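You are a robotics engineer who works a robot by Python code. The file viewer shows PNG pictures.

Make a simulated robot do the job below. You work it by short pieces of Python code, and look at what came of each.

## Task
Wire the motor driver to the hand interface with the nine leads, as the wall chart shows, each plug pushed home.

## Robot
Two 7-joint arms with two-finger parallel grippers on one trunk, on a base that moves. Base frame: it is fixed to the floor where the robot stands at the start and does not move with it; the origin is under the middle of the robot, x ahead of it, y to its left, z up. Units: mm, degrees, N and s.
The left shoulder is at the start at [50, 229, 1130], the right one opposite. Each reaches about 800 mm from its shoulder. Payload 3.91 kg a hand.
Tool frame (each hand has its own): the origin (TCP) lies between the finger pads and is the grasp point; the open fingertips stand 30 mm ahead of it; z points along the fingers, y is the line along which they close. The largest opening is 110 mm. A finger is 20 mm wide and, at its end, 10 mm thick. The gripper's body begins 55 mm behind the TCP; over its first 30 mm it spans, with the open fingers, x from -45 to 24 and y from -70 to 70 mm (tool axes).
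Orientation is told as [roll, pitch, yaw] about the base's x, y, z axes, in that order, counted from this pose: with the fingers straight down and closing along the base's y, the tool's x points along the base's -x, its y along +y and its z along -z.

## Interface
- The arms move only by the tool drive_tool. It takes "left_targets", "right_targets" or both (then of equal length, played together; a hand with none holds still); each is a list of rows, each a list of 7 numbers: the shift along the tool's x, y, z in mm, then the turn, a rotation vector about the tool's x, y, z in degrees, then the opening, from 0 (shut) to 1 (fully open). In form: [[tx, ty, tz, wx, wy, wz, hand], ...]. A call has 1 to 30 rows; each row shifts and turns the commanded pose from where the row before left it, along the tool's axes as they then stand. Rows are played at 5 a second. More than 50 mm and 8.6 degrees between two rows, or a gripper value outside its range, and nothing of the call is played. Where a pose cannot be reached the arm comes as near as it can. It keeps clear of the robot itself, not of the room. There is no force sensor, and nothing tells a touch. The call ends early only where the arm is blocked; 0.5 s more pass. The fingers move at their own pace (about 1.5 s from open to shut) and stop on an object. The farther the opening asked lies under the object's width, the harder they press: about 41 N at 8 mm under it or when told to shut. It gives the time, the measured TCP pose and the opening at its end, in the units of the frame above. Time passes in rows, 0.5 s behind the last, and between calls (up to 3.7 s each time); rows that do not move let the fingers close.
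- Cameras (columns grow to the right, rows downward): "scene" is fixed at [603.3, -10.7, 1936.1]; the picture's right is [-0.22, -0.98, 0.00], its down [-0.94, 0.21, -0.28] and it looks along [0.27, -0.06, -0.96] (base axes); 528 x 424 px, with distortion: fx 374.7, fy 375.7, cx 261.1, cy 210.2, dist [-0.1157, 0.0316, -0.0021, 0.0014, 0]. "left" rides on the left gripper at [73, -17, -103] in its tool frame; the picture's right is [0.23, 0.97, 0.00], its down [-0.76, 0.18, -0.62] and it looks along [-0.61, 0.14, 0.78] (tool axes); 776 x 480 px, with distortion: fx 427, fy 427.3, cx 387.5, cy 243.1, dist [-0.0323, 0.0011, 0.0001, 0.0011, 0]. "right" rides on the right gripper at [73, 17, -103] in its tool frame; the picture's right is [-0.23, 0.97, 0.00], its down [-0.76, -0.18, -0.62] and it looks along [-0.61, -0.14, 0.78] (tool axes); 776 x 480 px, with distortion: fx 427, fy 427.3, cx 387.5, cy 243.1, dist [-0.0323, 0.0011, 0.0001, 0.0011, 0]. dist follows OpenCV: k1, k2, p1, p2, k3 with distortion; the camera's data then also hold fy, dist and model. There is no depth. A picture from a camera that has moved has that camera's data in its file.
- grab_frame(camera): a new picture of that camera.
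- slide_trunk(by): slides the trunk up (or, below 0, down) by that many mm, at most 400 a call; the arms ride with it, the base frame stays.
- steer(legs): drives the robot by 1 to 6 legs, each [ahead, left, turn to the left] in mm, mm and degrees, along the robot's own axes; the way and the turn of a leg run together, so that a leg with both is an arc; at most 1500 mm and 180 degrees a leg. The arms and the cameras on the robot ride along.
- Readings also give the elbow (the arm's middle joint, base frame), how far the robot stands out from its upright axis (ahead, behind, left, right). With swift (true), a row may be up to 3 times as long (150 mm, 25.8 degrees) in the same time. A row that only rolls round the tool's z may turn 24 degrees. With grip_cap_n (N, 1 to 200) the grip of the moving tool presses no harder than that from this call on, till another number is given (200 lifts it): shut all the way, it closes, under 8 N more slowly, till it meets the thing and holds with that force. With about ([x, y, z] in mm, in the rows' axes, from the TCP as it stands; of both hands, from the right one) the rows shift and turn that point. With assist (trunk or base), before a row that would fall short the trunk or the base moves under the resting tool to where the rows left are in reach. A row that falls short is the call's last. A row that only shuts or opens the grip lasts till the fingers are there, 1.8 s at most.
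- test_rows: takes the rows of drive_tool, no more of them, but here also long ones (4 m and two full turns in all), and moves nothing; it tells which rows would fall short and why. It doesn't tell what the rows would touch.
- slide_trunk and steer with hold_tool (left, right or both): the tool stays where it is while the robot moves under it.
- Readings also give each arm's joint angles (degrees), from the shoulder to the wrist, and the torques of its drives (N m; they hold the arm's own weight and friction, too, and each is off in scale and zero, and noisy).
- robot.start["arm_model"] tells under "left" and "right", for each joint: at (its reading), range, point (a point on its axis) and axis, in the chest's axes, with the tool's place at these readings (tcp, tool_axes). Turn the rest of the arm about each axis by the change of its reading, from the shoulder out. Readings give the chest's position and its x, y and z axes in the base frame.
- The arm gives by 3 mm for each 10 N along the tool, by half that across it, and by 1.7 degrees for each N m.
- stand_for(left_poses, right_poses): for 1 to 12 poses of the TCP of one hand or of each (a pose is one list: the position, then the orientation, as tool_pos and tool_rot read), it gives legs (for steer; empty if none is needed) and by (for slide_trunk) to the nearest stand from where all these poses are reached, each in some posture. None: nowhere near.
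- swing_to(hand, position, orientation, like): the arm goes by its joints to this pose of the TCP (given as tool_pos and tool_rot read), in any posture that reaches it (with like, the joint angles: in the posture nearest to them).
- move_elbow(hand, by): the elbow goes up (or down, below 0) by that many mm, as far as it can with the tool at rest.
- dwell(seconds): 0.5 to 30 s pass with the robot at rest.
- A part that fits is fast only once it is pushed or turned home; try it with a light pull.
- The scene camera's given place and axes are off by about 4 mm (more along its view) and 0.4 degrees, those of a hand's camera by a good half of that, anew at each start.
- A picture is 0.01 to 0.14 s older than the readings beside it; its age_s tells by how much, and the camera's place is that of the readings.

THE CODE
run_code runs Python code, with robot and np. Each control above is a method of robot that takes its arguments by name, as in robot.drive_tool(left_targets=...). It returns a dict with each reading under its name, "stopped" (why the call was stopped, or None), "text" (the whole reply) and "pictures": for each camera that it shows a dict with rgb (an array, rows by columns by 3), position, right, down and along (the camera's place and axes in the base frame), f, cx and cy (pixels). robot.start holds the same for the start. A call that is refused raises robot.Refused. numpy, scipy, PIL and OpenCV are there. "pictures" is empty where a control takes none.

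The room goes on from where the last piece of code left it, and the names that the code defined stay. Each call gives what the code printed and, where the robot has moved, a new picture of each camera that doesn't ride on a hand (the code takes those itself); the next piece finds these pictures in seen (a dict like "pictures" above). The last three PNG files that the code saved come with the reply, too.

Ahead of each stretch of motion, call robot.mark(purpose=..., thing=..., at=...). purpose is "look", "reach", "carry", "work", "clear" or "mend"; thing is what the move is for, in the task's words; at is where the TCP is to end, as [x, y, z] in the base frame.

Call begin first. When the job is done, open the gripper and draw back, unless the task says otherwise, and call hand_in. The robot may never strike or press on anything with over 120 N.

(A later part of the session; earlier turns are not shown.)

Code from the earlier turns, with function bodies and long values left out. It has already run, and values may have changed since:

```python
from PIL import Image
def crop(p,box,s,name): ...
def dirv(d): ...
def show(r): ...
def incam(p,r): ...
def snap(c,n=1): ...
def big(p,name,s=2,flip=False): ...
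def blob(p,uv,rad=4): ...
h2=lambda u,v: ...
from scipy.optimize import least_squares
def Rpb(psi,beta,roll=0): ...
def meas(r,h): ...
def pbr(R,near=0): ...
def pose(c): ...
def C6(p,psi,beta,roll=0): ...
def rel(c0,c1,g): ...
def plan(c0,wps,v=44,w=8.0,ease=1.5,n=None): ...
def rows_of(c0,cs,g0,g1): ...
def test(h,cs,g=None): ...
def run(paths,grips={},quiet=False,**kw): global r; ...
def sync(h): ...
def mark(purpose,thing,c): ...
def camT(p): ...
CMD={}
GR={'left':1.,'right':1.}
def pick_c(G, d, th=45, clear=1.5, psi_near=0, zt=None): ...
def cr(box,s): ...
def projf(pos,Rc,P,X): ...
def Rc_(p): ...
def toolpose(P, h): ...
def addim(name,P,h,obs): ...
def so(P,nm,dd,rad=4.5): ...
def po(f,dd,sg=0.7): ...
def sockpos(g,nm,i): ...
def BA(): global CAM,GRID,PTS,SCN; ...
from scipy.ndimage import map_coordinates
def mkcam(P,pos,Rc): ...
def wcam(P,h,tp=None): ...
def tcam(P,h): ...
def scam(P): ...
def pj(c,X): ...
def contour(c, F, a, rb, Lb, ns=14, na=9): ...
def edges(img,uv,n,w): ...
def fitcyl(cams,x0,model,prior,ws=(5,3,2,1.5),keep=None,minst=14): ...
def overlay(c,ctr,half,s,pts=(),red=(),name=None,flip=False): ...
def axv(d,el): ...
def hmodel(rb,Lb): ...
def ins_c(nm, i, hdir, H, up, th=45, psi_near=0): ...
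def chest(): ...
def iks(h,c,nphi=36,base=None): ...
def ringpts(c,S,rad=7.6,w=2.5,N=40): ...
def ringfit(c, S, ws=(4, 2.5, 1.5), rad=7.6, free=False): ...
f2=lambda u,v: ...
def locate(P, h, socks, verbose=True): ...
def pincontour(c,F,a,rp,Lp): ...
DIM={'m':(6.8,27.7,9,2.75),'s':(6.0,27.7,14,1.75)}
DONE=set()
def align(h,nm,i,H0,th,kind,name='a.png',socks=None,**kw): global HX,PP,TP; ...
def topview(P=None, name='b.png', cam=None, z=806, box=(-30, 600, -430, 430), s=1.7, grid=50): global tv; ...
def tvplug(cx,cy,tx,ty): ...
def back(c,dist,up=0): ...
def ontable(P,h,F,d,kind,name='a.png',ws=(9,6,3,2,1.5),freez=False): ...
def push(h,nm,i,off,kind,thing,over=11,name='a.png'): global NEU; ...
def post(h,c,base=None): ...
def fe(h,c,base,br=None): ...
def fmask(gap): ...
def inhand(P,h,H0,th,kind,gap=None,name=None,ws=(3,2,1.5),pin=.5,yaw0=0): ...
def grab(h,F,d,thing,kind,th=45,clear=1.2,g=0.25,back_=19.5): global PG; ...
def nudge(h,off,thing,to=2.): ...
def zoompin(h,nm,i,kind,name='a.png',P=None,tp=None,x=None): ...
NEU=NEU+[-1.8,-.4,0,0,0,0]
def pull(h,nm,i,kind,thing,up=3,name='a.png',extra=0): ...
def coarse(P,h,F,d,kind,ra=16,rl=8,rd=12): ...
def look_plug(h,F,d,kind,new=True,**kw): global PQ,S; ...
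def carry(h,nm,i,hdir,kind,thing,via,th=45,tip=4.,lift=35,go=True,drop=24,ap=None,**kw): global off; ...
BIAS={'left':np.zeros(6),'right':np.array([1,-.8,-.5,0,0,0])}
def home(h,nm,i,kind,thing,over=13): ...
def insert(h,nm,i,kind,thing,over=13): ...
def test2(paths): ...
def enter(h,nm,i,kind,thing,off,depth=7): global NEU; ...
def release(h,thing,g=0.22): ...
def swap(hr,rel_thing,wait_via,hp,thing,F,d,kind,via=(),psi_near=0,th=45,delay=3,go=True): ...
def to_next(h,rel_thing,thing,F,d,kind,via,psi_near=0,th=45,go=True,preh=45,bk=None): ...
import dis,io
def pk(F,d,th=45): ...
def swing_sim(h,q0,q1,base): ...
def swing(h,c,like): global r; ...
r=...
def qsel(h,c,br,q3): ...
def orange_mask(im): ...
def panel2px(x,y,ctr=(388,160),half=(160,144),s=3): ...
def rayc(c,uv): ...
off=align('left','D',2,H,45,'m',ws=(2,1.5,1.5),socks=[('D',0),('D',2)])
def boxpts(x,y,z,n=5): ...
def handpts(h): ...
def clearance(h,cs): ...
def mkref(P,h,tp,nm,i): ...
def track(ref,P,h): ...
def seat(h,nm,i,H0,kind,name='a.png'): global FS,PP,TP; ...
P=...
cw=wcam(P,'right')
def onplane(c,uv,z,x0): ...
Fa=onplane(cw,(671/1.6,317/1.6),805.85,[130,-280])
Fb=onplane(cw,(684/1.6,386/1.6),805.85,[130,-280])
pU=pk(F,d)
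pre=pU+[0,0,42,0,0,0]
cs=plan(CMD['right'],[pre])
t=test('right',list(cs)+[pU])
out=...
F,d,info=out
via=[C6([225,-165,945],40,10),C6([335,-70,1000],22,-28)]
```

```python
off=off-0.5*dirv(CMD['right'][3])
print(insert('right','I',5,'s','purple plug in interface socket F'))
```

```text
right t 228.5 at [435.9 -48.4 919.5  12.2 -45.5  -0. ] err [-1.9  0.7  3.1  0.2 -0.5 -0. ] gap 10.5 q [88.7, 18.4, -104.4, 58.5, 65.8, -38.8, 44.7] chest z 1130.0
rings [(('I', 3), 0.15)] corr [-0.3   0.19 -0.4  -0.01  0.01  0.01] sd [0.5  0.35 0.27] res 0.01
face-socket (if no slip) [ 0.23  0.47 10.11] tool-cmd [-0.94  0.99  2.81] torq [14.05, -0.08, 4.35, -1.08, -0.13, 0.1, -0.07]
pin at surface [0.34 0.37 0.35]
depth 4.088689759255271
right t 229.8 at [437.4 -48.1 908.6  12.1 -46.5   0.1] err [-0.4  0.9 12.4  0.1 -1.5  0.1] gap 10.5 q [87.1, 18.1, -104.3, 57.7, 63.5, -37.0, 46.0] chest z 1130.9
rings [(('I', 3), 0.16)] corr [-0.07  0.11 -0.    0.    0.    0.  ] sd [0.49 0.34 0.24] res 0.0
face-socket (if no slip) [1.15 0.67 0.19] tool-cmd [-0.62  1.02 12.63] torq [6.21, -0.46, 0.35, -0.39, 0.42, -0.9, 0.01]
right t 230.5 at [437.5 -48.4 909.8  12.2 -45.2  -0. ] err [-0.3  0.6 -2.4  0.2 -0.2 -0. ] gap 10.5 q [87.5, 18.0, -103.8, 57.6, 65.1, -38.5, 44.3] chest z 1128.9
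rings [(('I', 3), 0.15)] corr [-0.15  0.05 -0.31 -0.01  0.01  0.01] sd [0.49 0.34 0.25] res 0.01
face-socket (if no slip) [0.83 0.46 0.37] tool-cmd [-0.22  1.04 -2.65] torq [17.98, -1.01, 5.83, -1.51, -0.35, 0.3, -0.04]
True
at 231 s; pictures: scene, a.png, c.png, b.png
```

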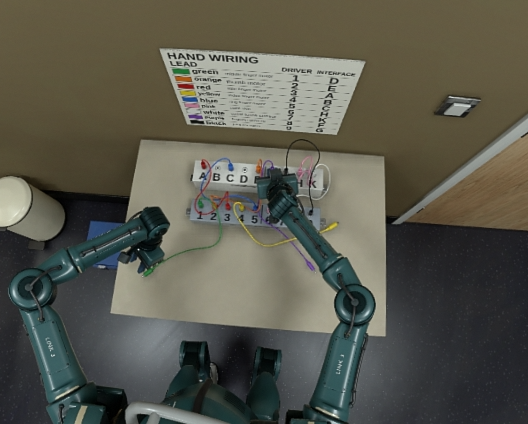

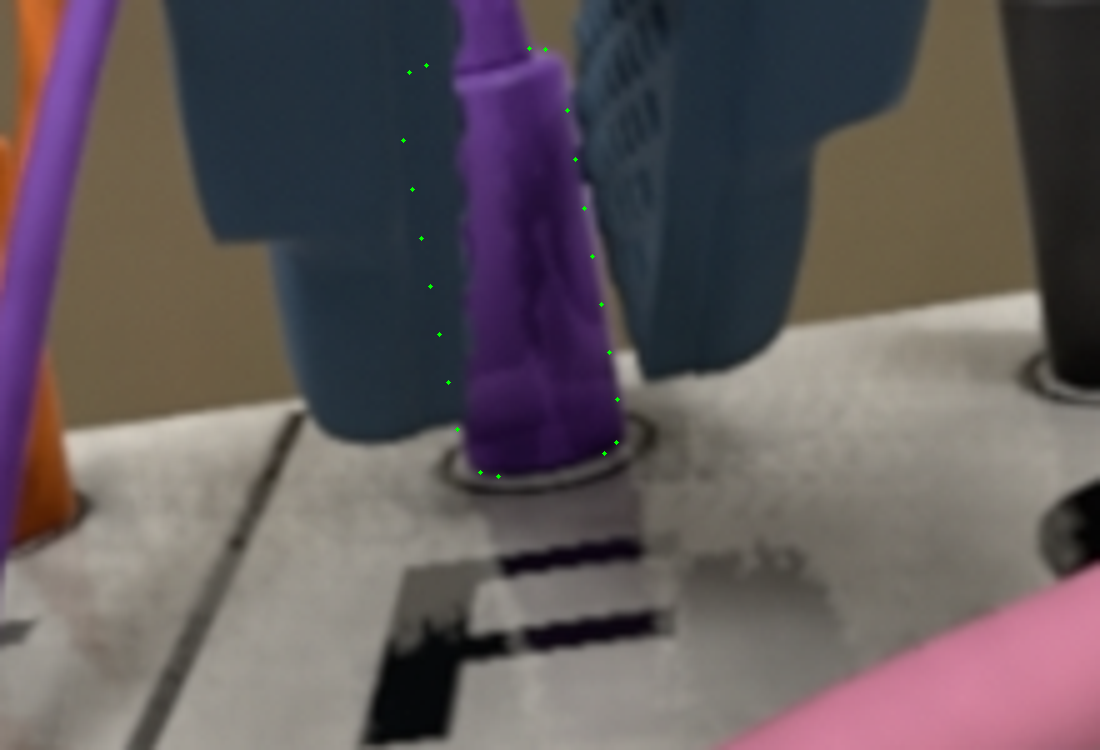

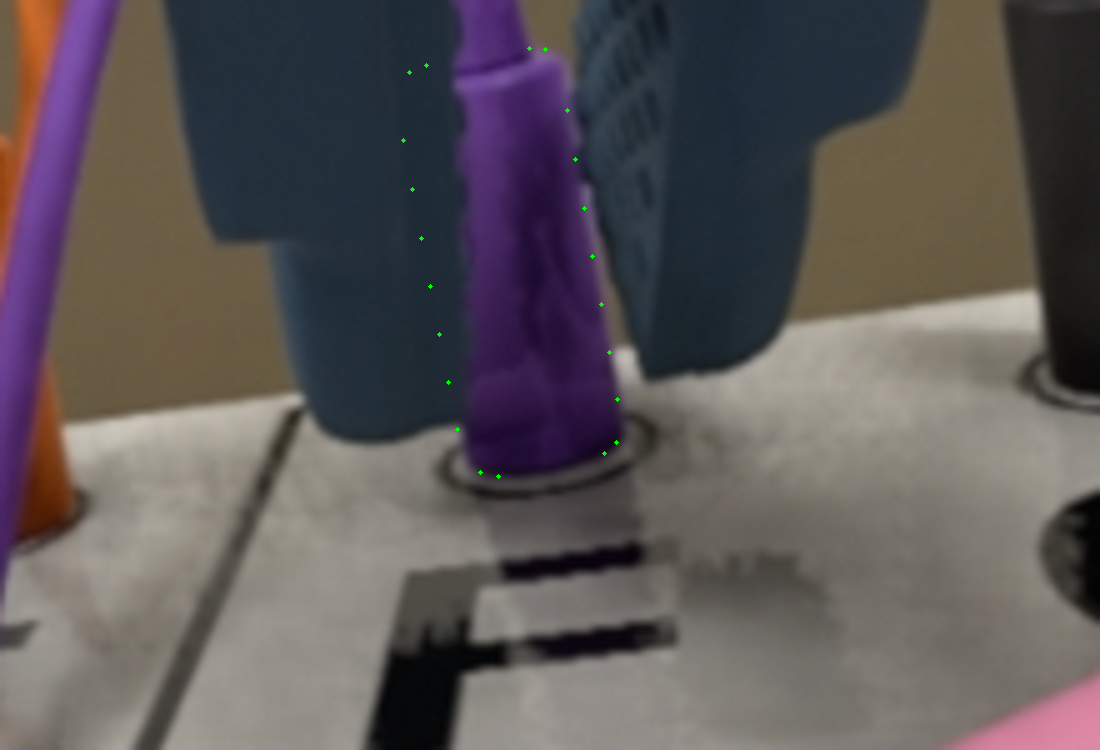

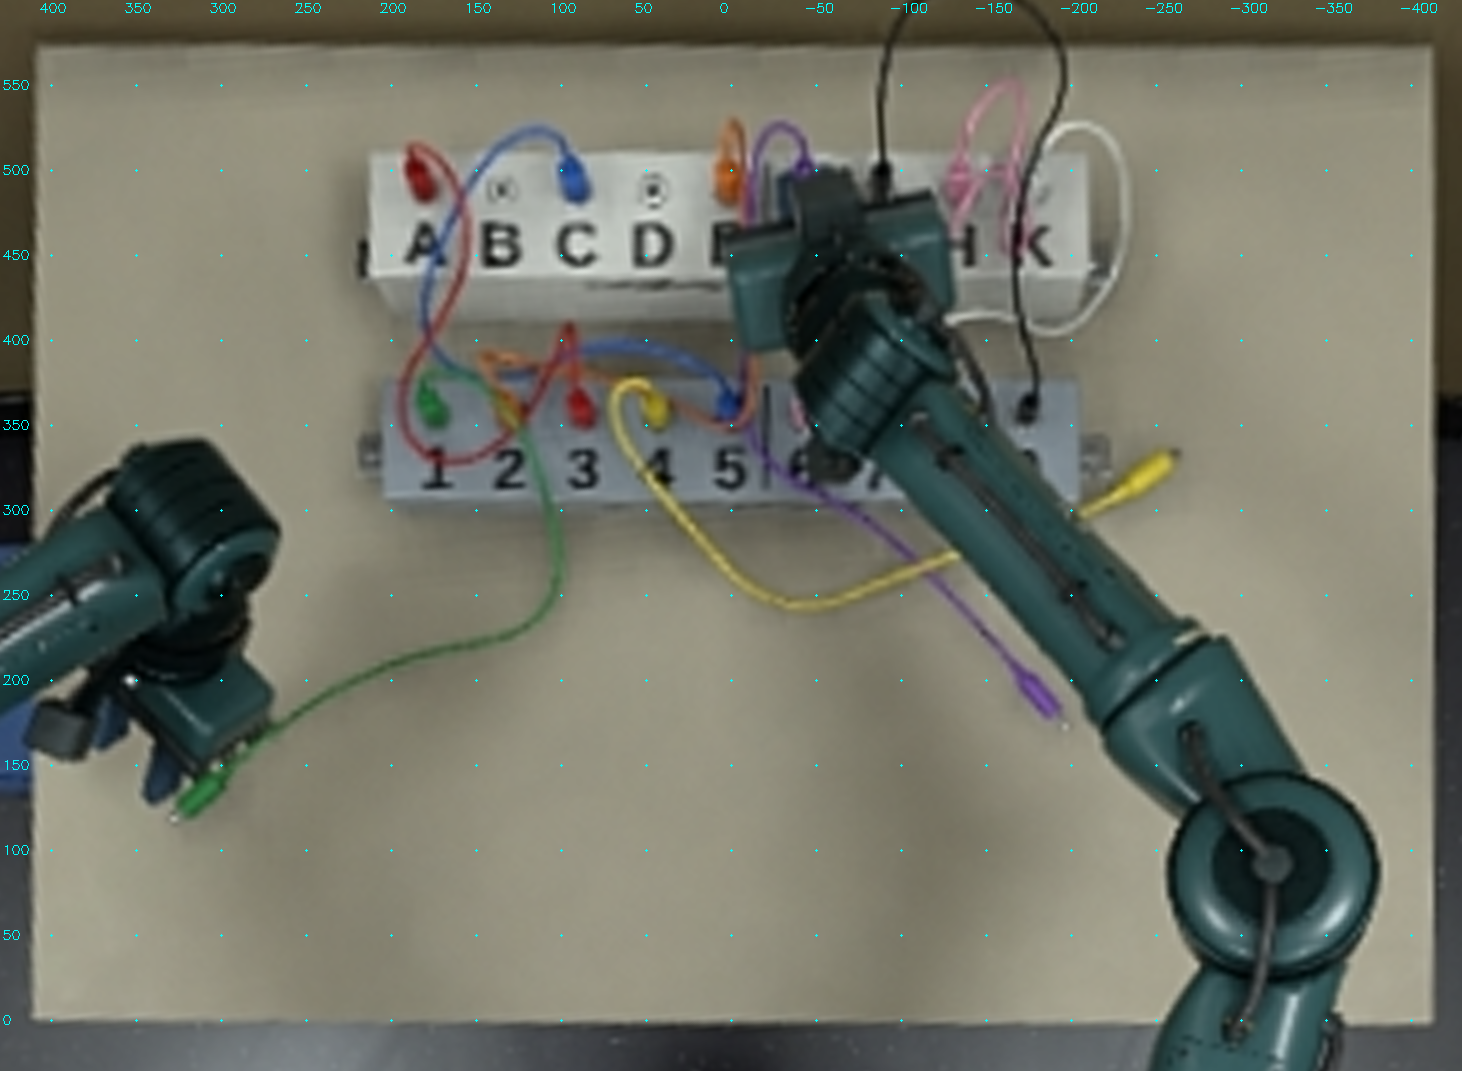

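```python
def baseheight(P,h,nm,i,kind,tp=None,show=False):
    # height of the plug's front bottom edge over the socket, taking the plug to be on the socket's axis; the socket's own ring arc is the reference
    c=wcam(P,h,tp);S_=sockpos(GRID,nm,i);rb=DIM[kind][0];im=P['rgb'].astype(float)
    to=c['position']-S_;az=np.arctan2(to[1],to[0])
    A=az+np.radians(np.linspace(-35,35,15));zs=np.arange(-2.5,3.5,.05)
    prof=[]
    for z in zs:
        X=S_+np.c_[rb*np.cos(A),rb*np.sin(A),z+0*A];p=pj(c,X)
        prof.append([map_coordinates(im[...,k],[p[:,1],p[:,0]],order=3).mean() for k in range(3)])
    return zs,np.array(prof)
Pn=snap('right',8);tp,ob,E=locate(Pn,'right',[('I',3)])
for nm,i,k in[('I',4,'m'),('I',5,'s'),('I',6,'s')]:
    zs,pr_=baseheight(Pn,'right',nm,i,k,tp);print(nm,i);print(' z ',' '.join('%4.1f'%z for z in zs[::4]));
    for ch in range(3): print('   ',' '.join('%4d'%v for v in pr_[::4,ch]))
crop(Pn,(250,60,520,150),6,'a.png');Image.open('a.png').rotate(180).save('a.png')
```

```text
rings [(('I', 3), 0.15)] corr [-0.15  0.05 -0.31 -0.01  0.01  0.01] sd [0.49 0.34 0.25] res 0.01
I 4
 z  -2.5 -2.3 -2.1 -1.9 -1.7 -1.5 -1.3 -1.1 -0.9 -0.7 -0.5 -0.3 -0.1  0.1  0.3  0.5  0.7  0.9  1.1  1.3  1.5  1.7  1.9  2.1  2.3  2.5  2.7  2.9  3.1  3.3
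     109  108  109  109  109  109  109  108  105  100   94   89   87   87   85   83   81   82   85   87   88   89   90   91   92   93   94   96   97   98
      87   87   87   87   86   86   85   83   79   73   65   58   55   53   50   45   41   40   41   42   42   43   43   44   44   45   45   46   47   47
     117  117  117  117  117  117  116  114  111  105   97   91   88   86   81   76   71   69   69   69   69   69   69   69   69   69   69   69   70   70
I 5
 z  -2.5 -2.3 -2.1 -1.9 -1.7 -1.5 -1.3 -1.1 -0.9 -0.7 -0.5 -0.3 -0.1  0.1  0.3  0.5  0.7  0.9  1.1  1.3  1.5  1.7  1.9  2.1  2.3  2.5  2.7  2.9  3.1  3.3
      76   75   74   73   72   70   64   54   41   36   42   55   65   67   62   51   38   27   23   25   29   31   32   33   33   34   35   36   37   37
      70   70   69   68   66   64   59   49   37   32   38   52   61   62   56   44   29   16   10   10   11   12   12   12   13   13   14   14   15   15
      70   70   69   68   67   65   60   50   38   33   39   52   62   64   61   52   43   36   36   40   46   49   51   52   52   53   54   55   56   55
I 6
 z  -2.5 -2.3 -2.1 -1.9 -1.7 -1.5 -1.3 -1.1 -0.9 -0.7 -0.5 -0.3 -0.1  0.1  0.3  0.5  0.7  0.9  1.1  1.3  1.5  1.7  1.9  2.1  2.3  2.5  2.7  2.9  3.1  3.3
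     143  142  141  140  139  137  128  105   79   70   84  105  106   83   52   25   12   10   12   13   13   14   14   14   14   15   15   16   16   17
     139  138  137  136  136  134  125  102   77   68   83  104  105   82   51   24   11    9   11   12   13   13   13   13   13   14   14   15   15   16
     133  132  131  130  129  128  120   98   72   64   79  100  101   79   48   22   10    8   10   12   12   12   12   12   13   13   13   14   14   15
at 231 s; pictures: a.png
```

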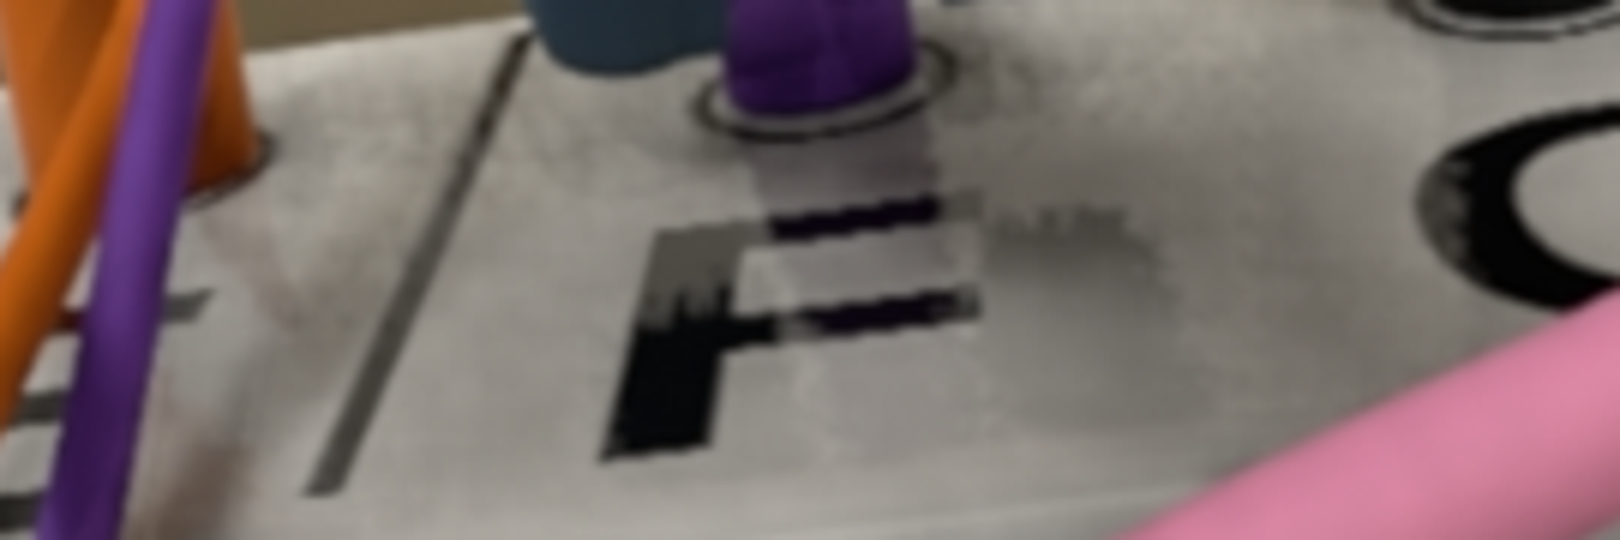

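```python
NEU=NEU-np.r_[0.5*dirv(NEU[3])[:2],0,0,0,0]
home('right','I',5,'s','purple plug in interface socket F',over=19)
Pn=snap('right',8);tp,ob,E=locate(Pn,'right',[('I',3)])
for nm,i,k in[('I',5,'s'),('I',6,'s')]:
    zs,pr_=baseheight(Pn,'right',nm,i,k,tp);print(nm,i);print(' z ',' '.join('%4.1f'%z for z in zs[20:80:2]));print('   ',' '.join('%4d'%v for v in pr_[20:80:2,1]))
```

```text
right t 231.7 at [436.5 -50.  908.7  12.1 -47.2   0.1] err [-0.8 -0.8 18.5  0.1 -2.2  0.1] gap 10.5 q [86.5, 18.4, -103.6, 58.0, 61.8, -36.8, 46.8] chest z 1129.7
rings [(('I', 3), 0.18)] corr [-0.46  0.74 -0.03  0.01  0.01  0.03] sd [0.55 0.39 0.25] res 0.02
face-socket (if no slip) [0.74 0.27 0.28] tool-cmd [-0.92  0.61 18.42] torq [1.67, -0.92, -1.57, 0.04, 0.95, -1.46, 0.0]
rings [(('I', 3), 0.18)] corr [-0.46  0.74 -0.03  0.01  0.01  0.03] sd [0.55 0.39 0.25] res 0.02
I 5
 z  -1.5 -1.4 -1.3 -1.2 -1.1 -1.0 -0.9 -0.8 -0.7 -0.6 -0.5 -0.4 -0.3 -0.2 -0.1 -0.0  0.1  0.2  0.3  0.4  0.5  0.6  0.7  0.8  0.9  1.0  1.1  1.2  1.3  1.4
      61   59   57   53   47   42   37   34   33   35   40   46   52   57   59   57   53   46   38   30   23   16   12   10    9   10   11   12   12   13
I 6
 z  -1.5 -1.4 -1.3 -1.2 -1.1 -1.0 -0.9 -0.8 -0.7 -0.6 -0.5 -0.4 -0.3 -0.2 -0.1 -0.0  0.1  0.2  0.3  0.4  0.5  0.6  0.7  0.8  0.9  1.0  1.1  1.2  1.3  1.4
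     138  136  132  126  117  106   96   88   84   84   88   93   98   99   95   86   74   59   44   31   20   12    9    8    9   10   11   12   12   12
at 232 s; pictures: scene, a.png
```

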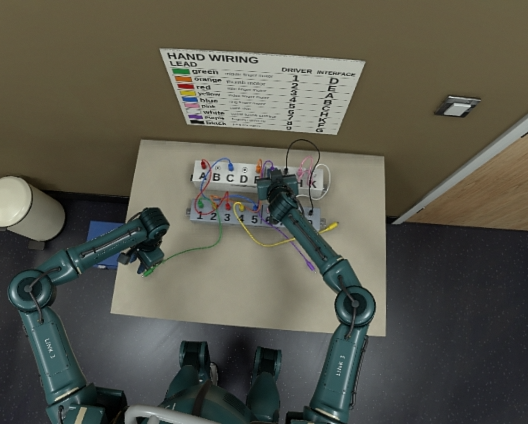

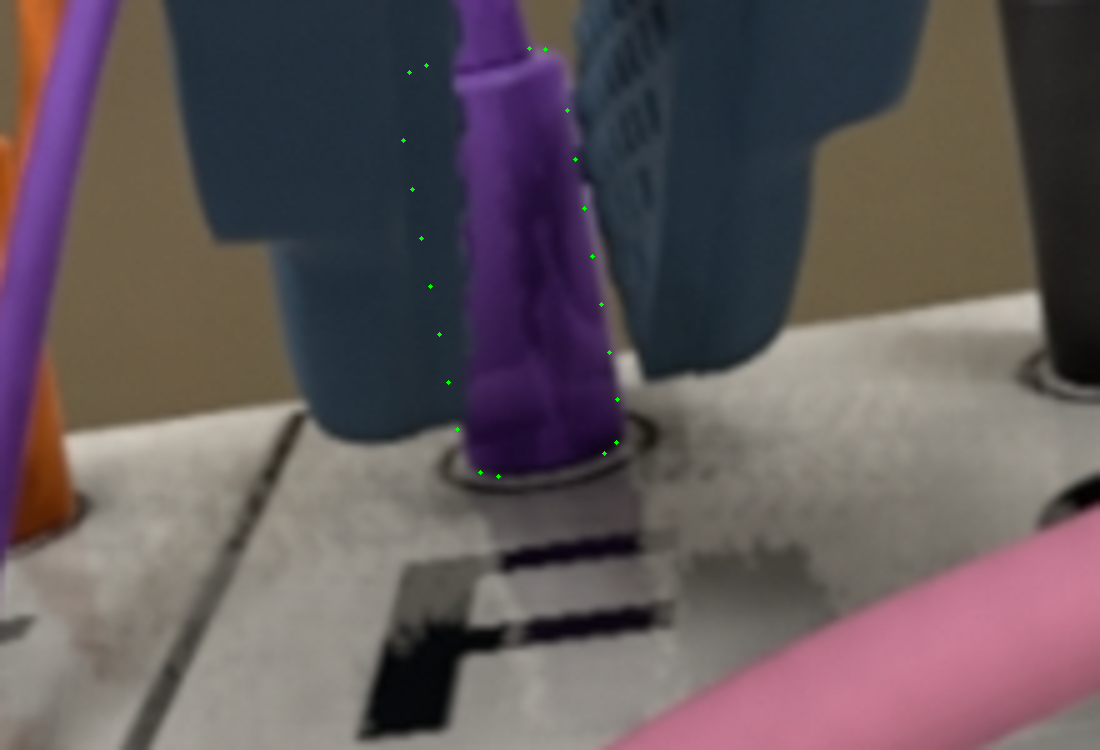

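```python
def handpts(h,gap=27):
    s=-1 if h=='left' else 1;g=gap/2
    L=[boxpts((-26,26),(-72,72),(-55,-105),7),boxpts((-47,-24),(-24,24),(-55,-95),3),boxpts((55,105),(s*17-24,s*17+24),(-95,-135),3)]
    for k in(1,-1): L+=[boxpts((-10,10),(k*g,k*(g+10)),(30,14),3),np.array([[x,k*(g+y),z] for x in(-11,0,11) for y in(0,9,18) for z in np.arange(14,-56,-3)])]
    return np.vstack(L)
HP={h:handpts(h) for h in('left','right')}
def clearance(h,cs,table=False):
    obs=[('driver',[297,-201,800],[365,201,840]),('flange',[318,-219,800],[346,219,807]),('interface',[411,-201,800],[481,201,875.2]),('wall',[576,-2000,0],[700,2000,3000])]
    for nm,i in DONE:
        s=sockpos(GRID,nm,i);obs+=[('%s%d'%(nm,i),s-[7,7,0],s+[7,7,29]),('%s%d'%(nm,i),s-[4,4,0],s+[4,4,44])]
    best={}
    for k,c in enumerate(cs):
        p,R=pose(c);X=p+HP[h]@R.T
        for n,lo,hi in obs:
            dd=np.linalg.norm(np.maximum(0,np.maximum(np.array(lo)-X,X-np.array(hi))),axis=1).min()
            if dd<best.get(n,(1e9,))[0]: best[n]=(round(float(dd)),k)
    print('clearance',sorted(best.items(),key=lambda t:t[1])[:4])
S=snap('scene',8);_=topview(S,name='b.png',box=(150,400,-340,-60),s=4.4,grid=20)
_=topview(S,name='c.png');Y2=tvplug(1148,472,1176,452)
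for th in(45,55,65,75,85): print(th,end=' ');clearance('right',[pk(*Y2,th)])
s=io.StringIO();dis.dis(grab,file=s);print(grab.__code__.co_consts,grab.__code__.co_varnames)
```

```text
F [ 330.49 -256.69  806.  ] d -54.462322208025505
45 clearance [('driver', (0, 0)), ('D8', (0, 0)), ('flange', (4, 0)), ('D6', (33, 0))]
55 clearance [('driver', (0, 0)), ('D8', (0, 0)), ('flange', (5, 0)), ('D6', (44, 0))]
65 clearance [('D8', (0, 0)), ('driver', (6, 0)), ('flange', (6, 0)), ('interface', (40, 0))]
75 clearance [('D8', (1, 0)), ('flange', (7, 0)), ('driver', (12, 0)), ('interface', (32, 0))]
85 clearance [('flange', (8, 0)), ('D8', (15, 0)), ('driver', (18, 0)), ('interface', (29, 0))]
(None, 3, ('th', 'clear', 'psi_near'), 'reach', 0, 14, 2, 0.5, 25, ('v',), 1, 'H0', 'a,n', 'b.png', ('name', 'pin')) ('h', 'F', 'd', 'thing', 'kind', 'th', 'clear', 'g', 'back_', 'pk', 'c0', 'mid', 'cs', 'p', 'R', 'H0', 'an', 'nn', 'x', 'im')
at 232 s; pictures: b.png, c.png
```

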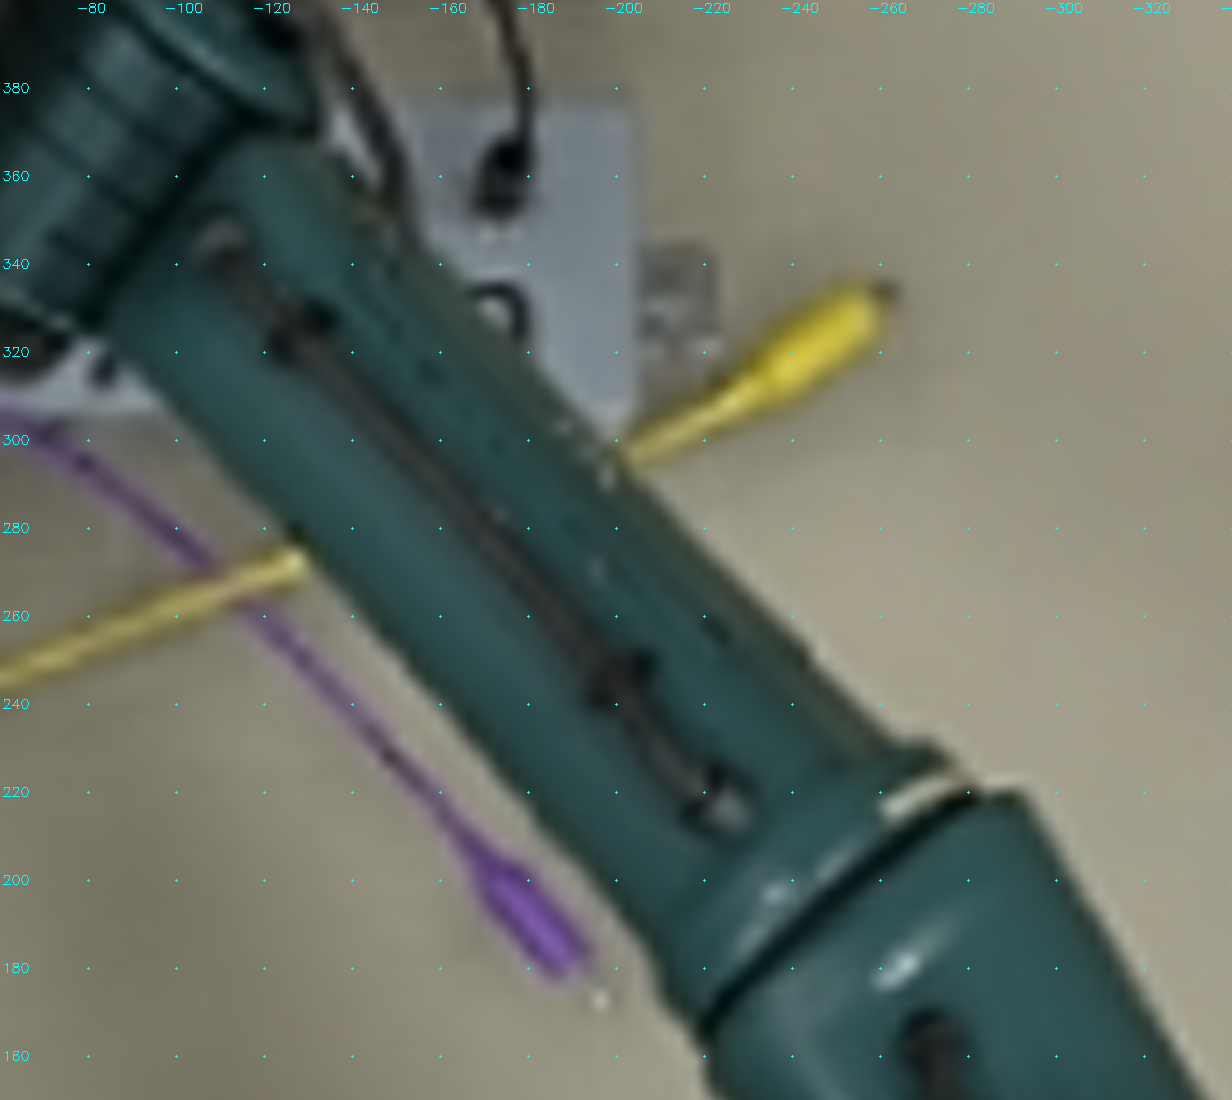

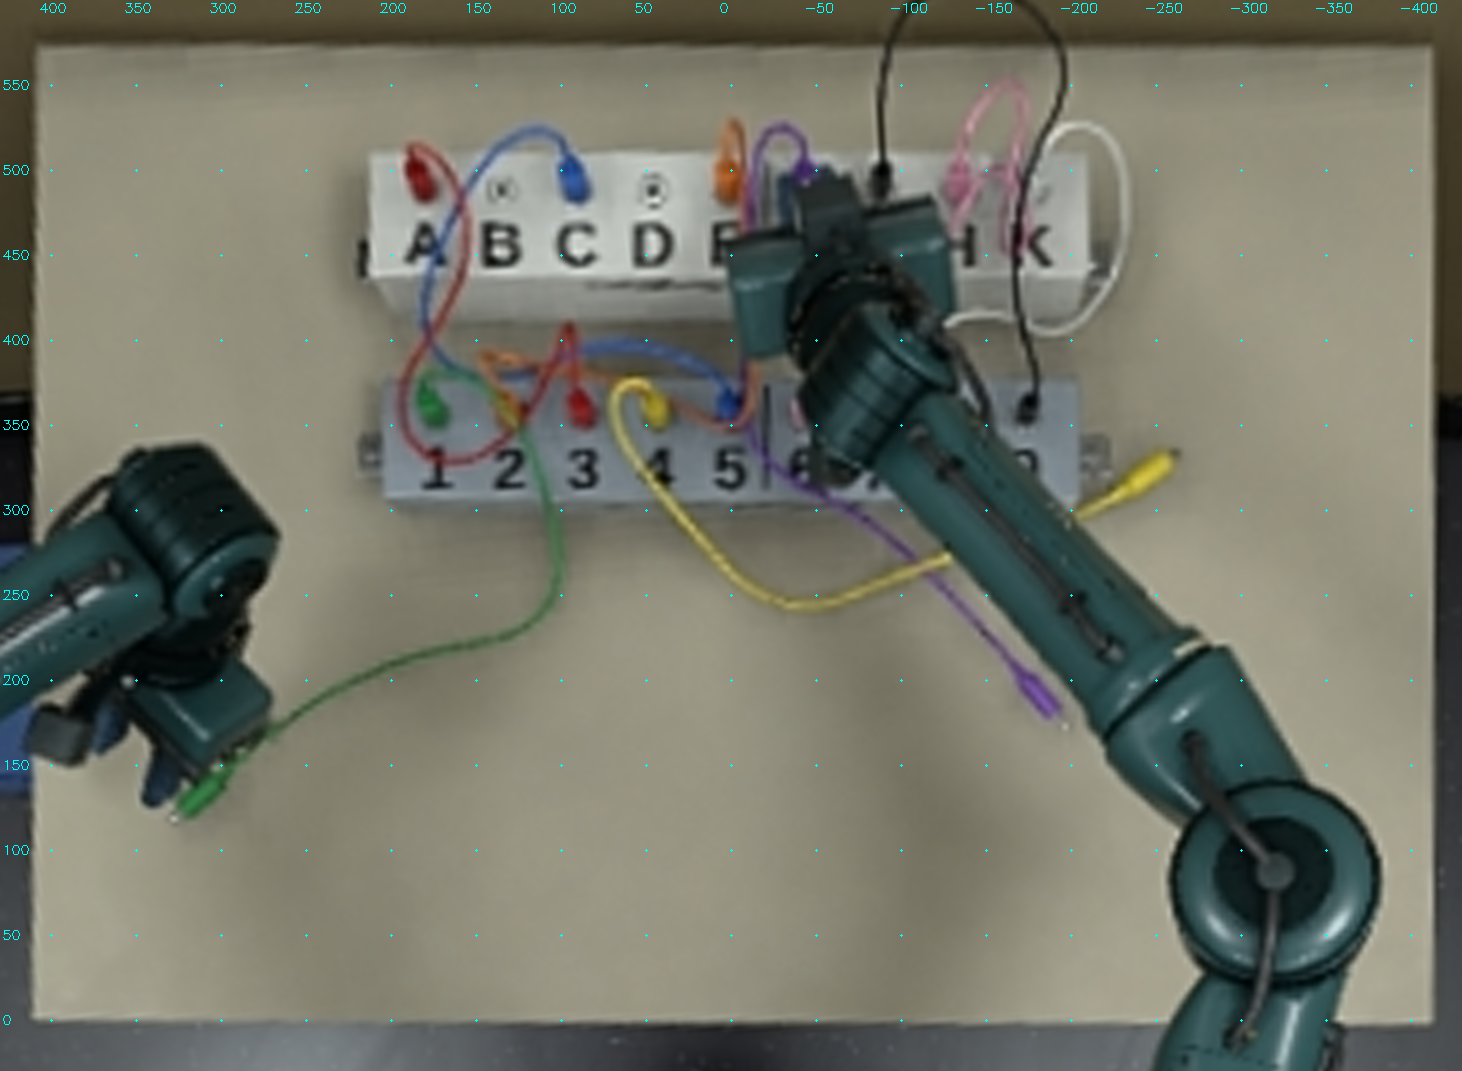

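```python
F,d=Y2[0],-56.
pY=pick_c(F-23*dirv(d),d,th=86,clear=2.2,psi_near=120);pre=pY+[0,0,50,0,0,0]
wps=[back(NEU,45,5),C6([350,-135,1015],50,-26),C6([322,-232,960],104,-2),pre]
cs=plan(NEU,wps);print(post('right',pY));clearance('right',list(cs[1:])+[pY]);t=test('right',[NEU]+list(cs)+[pY])
if 'every row' in t['text']:
    release('right','purple plug in interface socket F');mark('reach','yellow lead, second plug',pY)
    run({'right':cs},{'right':[GR['right']]*4+[.24]*(len(cs)-4)})
    out=look_plug('right',F,d,'m')
```

```text
+ [64, 28, -54, 51, -126, 91, 71] [78, 32, -88, 51, -99, 79, 76] [92, 28, -122, 51, -72, 66, 75]
          - [64, 28, -54, 51, 54, -91, -109] [78, 32, -88, 51, 81, -79, -104] [92, 28, -122, 51, 108, -66, -105]
clearance [('flange', (5, 18)), ('D8', (15, 18)), ('driver', (16, 18)), ('interface', (29, 18))]
test right 21 every row is in reach
right t 237.0 at [ 323.3 -243.6  880.8  123.9    4.2    0.1] err [ 1.2  0.6 -2.  -0.1  0.2  0.1] gap 26.6 q [89.5, 33.5, -102.6, 55.9, 92.7, -78.3, -101.7] chest z 1131.5
on table [ 331.03 -255.93  -55.2 ] {'n': 44, 'med': 0.12, 'out': 0} free z [ 330.96 -255.76  -55.21  806.2 ] {'n': 44, 'med': 0.1, 'out': 0}
at 237 s; pictures: scene, b.png, a.png
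```

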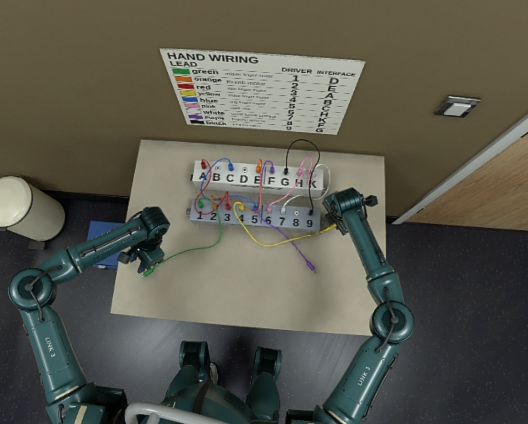

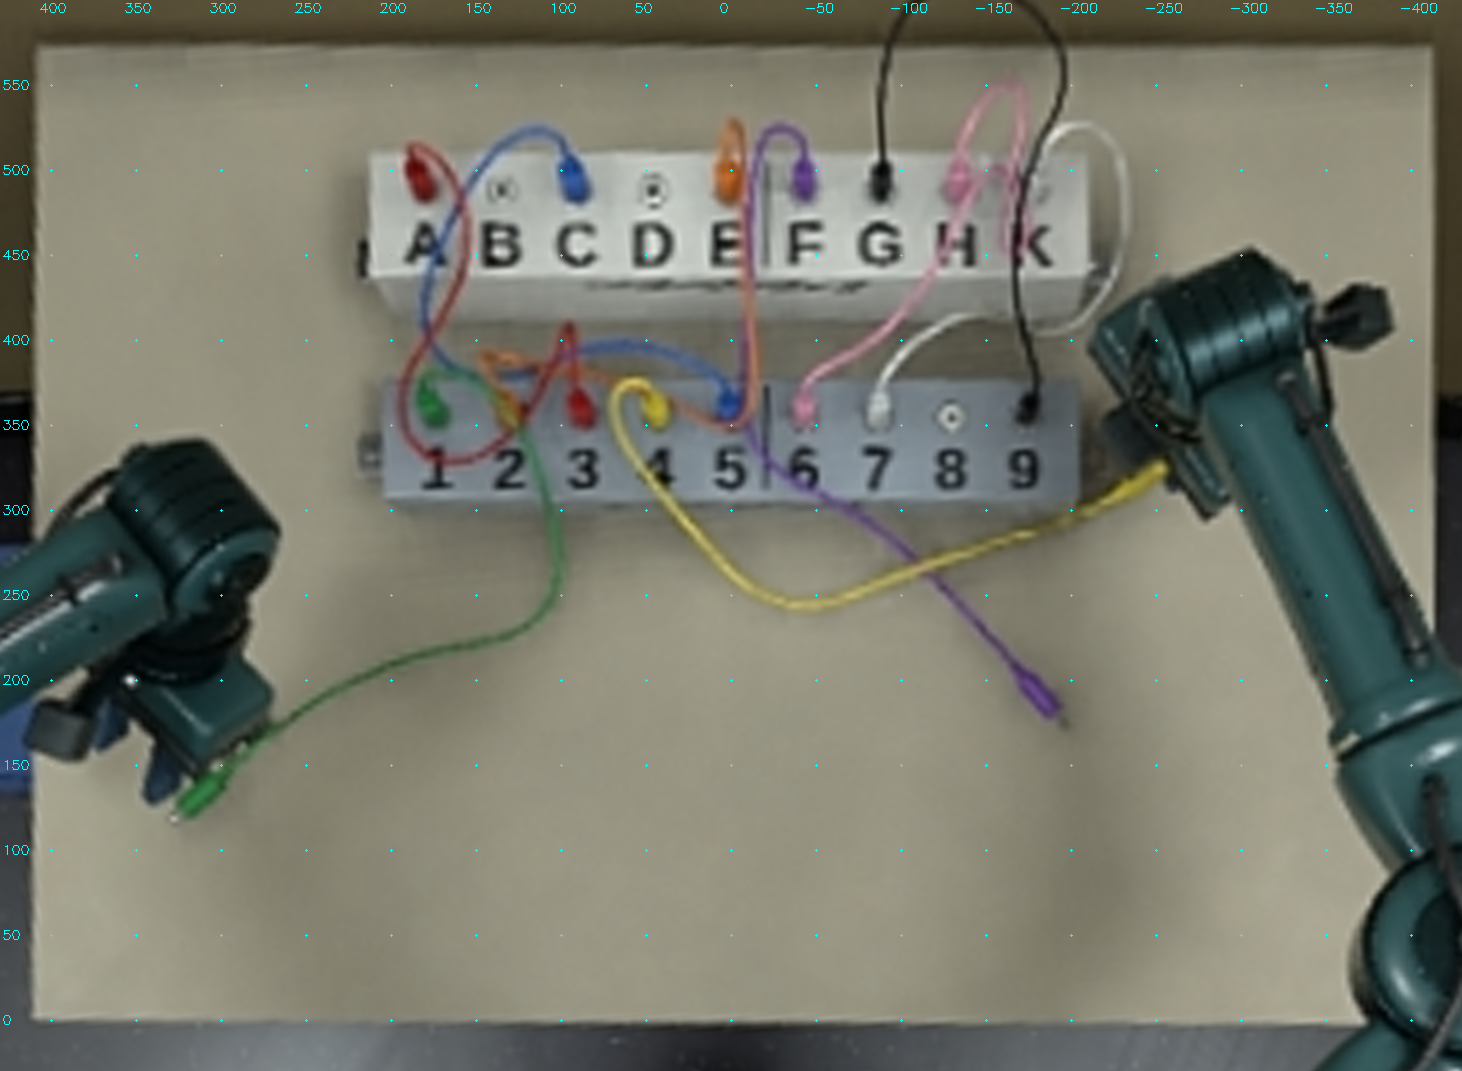

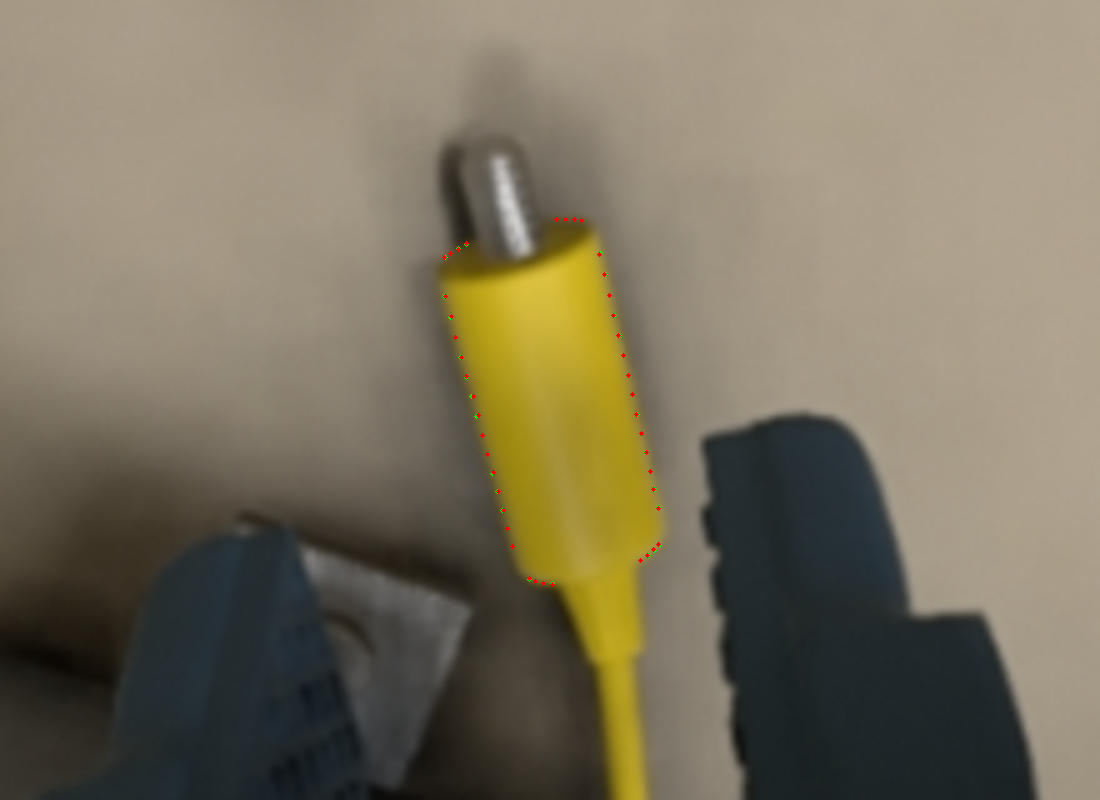

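```python
F,d,info=out
G0=F[:2]-20*dirv(d)[:2];dE=-72.;FE=np.r_[274,-274.];GE=FE-19.5*dirv(dE)[:2]
e=np.r_[1.0,.5,0,0,0,0]
p0=pick_c(G0,d,th=86,clear=2.4,psi_near=120)-e
sp=[.14,.38,.64,.85,.97,1,1];st=[.03,.15,.32,.50,.68,.85,1]
sl=[pick_c(G0+(GE-G0)*a,d+(dE-d)*(a+b)/2,th=86-41*b,clear=2.4,psi_near=120)-e for a,b in zip(sp,st)]
last=sl[-1]+np.r_[3.0*dirv(dE+90)[:2],0,0,0,0]
dn=[p0+[0,0,z,0,0,0] for z in(34,16,4,0)]
HP['right']=handpts('right',21);cs=dn+sl+[last];clearance('right',cs);t=test('right',cs)
if 'every row' in t['text']:
    mark('reach','yellow lead, second plug',p0);run({'right':dn},{'right':[.19]*4},quiet=True)
    mark('carry','yellow lead, second plug, sliding it clear of the driver',last);run({'right':sl+[last]})
    P=snap('right',3);crop(P,(288,60,488,260),5,'a.png');_=topview(snap('scene',3))
```

```text
clearance [('flange', (9, 2)), ('D8', (10, 5)), ('driver', (11, 10)), ('interface', (30, 3))]
test right 12 every row is in reach
right t 240.2 at [ 263.9 -243.   829.9  107.7   45.2   -0.3] err [-1.6 -1.4 -0.8 -0.3  0.2 -0.3] gap 20.7 q [91.1, 28.4, -123.1, 81.5, 59.7, -87.1, -45.4] chest z 1125.1
at 241 s; pictures: scene, a.png, b.png
```

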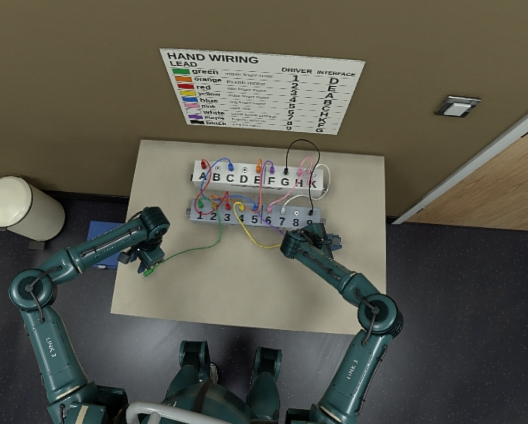

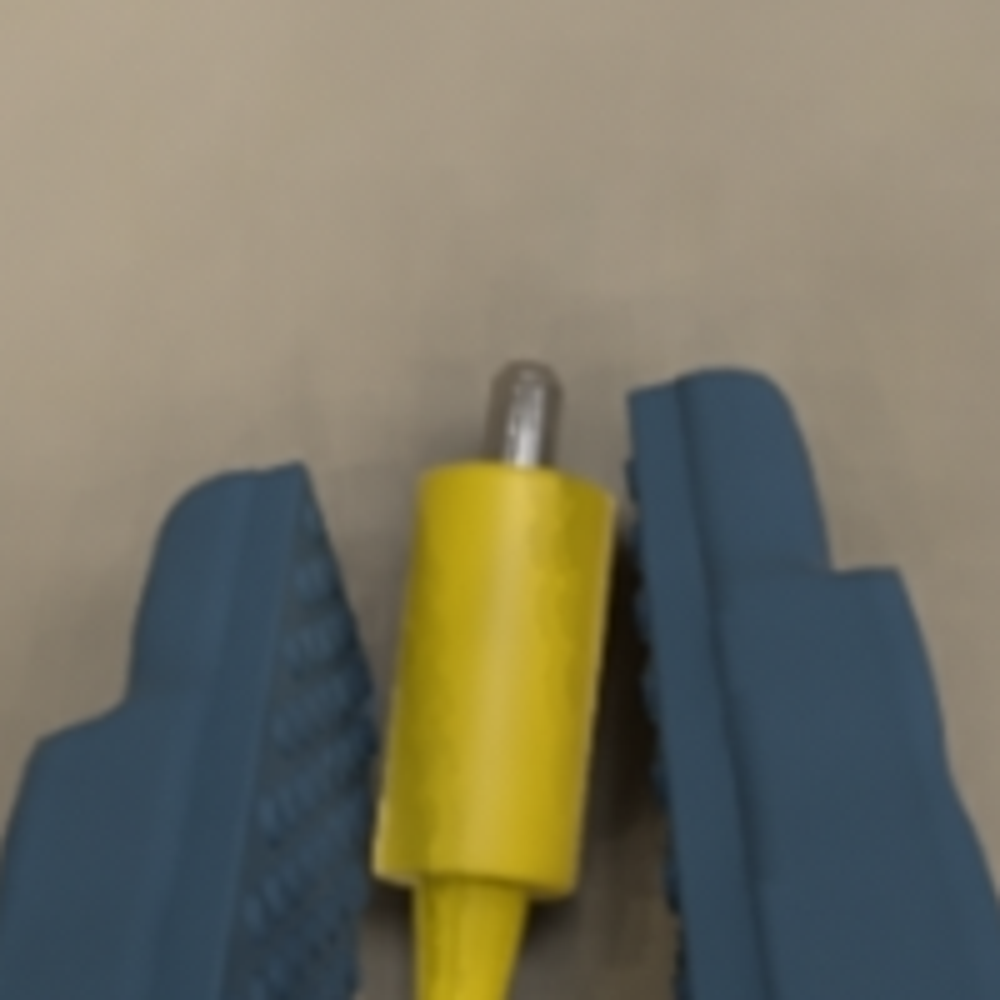

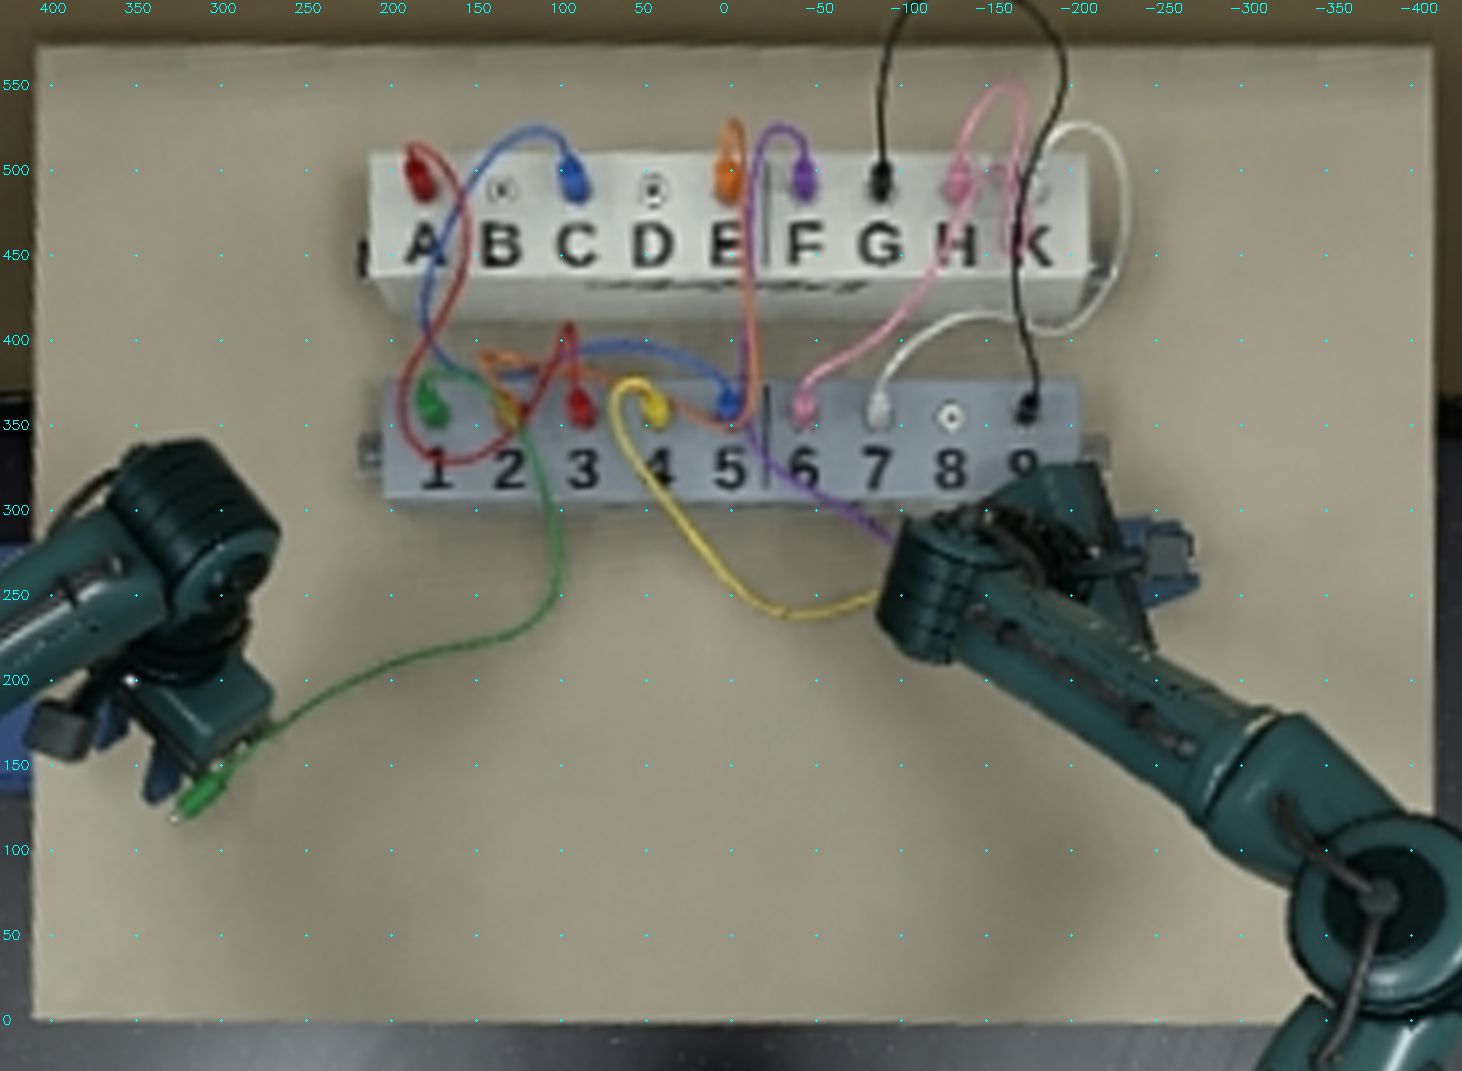

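```python
cw=wcam(P,'right')
Fa=onplane(cw,(288+518/5,60+478/5),807.2,[270,-270]);Fb=onplane(cw,(288+476/5,60+880/5),807.2,[270,-250])
d=np.degrees(np.arctan2(*(Fa-Fb)[1::-1]));print(Fa,d,np.linalg.norm(Fa-Fb))
F,d,info=ontable(P,'right',Fa,d,'m',ws=(3,2,1.5,1.5))
pY=pick_c(F-19.5*dirv(d),d,clear=1.2,psi_near=100);print(pY,CMD['right']);clearance('right',[pY])
```

```text
[ 270.12 -267.86  807.2 ] -87.43045556822999 28.672517757859488
on table [ 270.21 -266.81  -87.36] {'n': 41, 'med': 0.5, 'out': 5} free z [ 269.7  -266.39  -87.82  808.93] {'n': 37, 'med': 0.14, 'out': 4}
[ 268.66 -233.2   829.48   92.64   45.      0.  ] [ 265.46 -241.58  830.68  108.     45.      0.  ]
clearance [('D8', (0, 0)), ('driver', (4, 0)), ('flange', (25, 0)), ('D6', (48, 0))]
at 241 s; pictures: a.png
```

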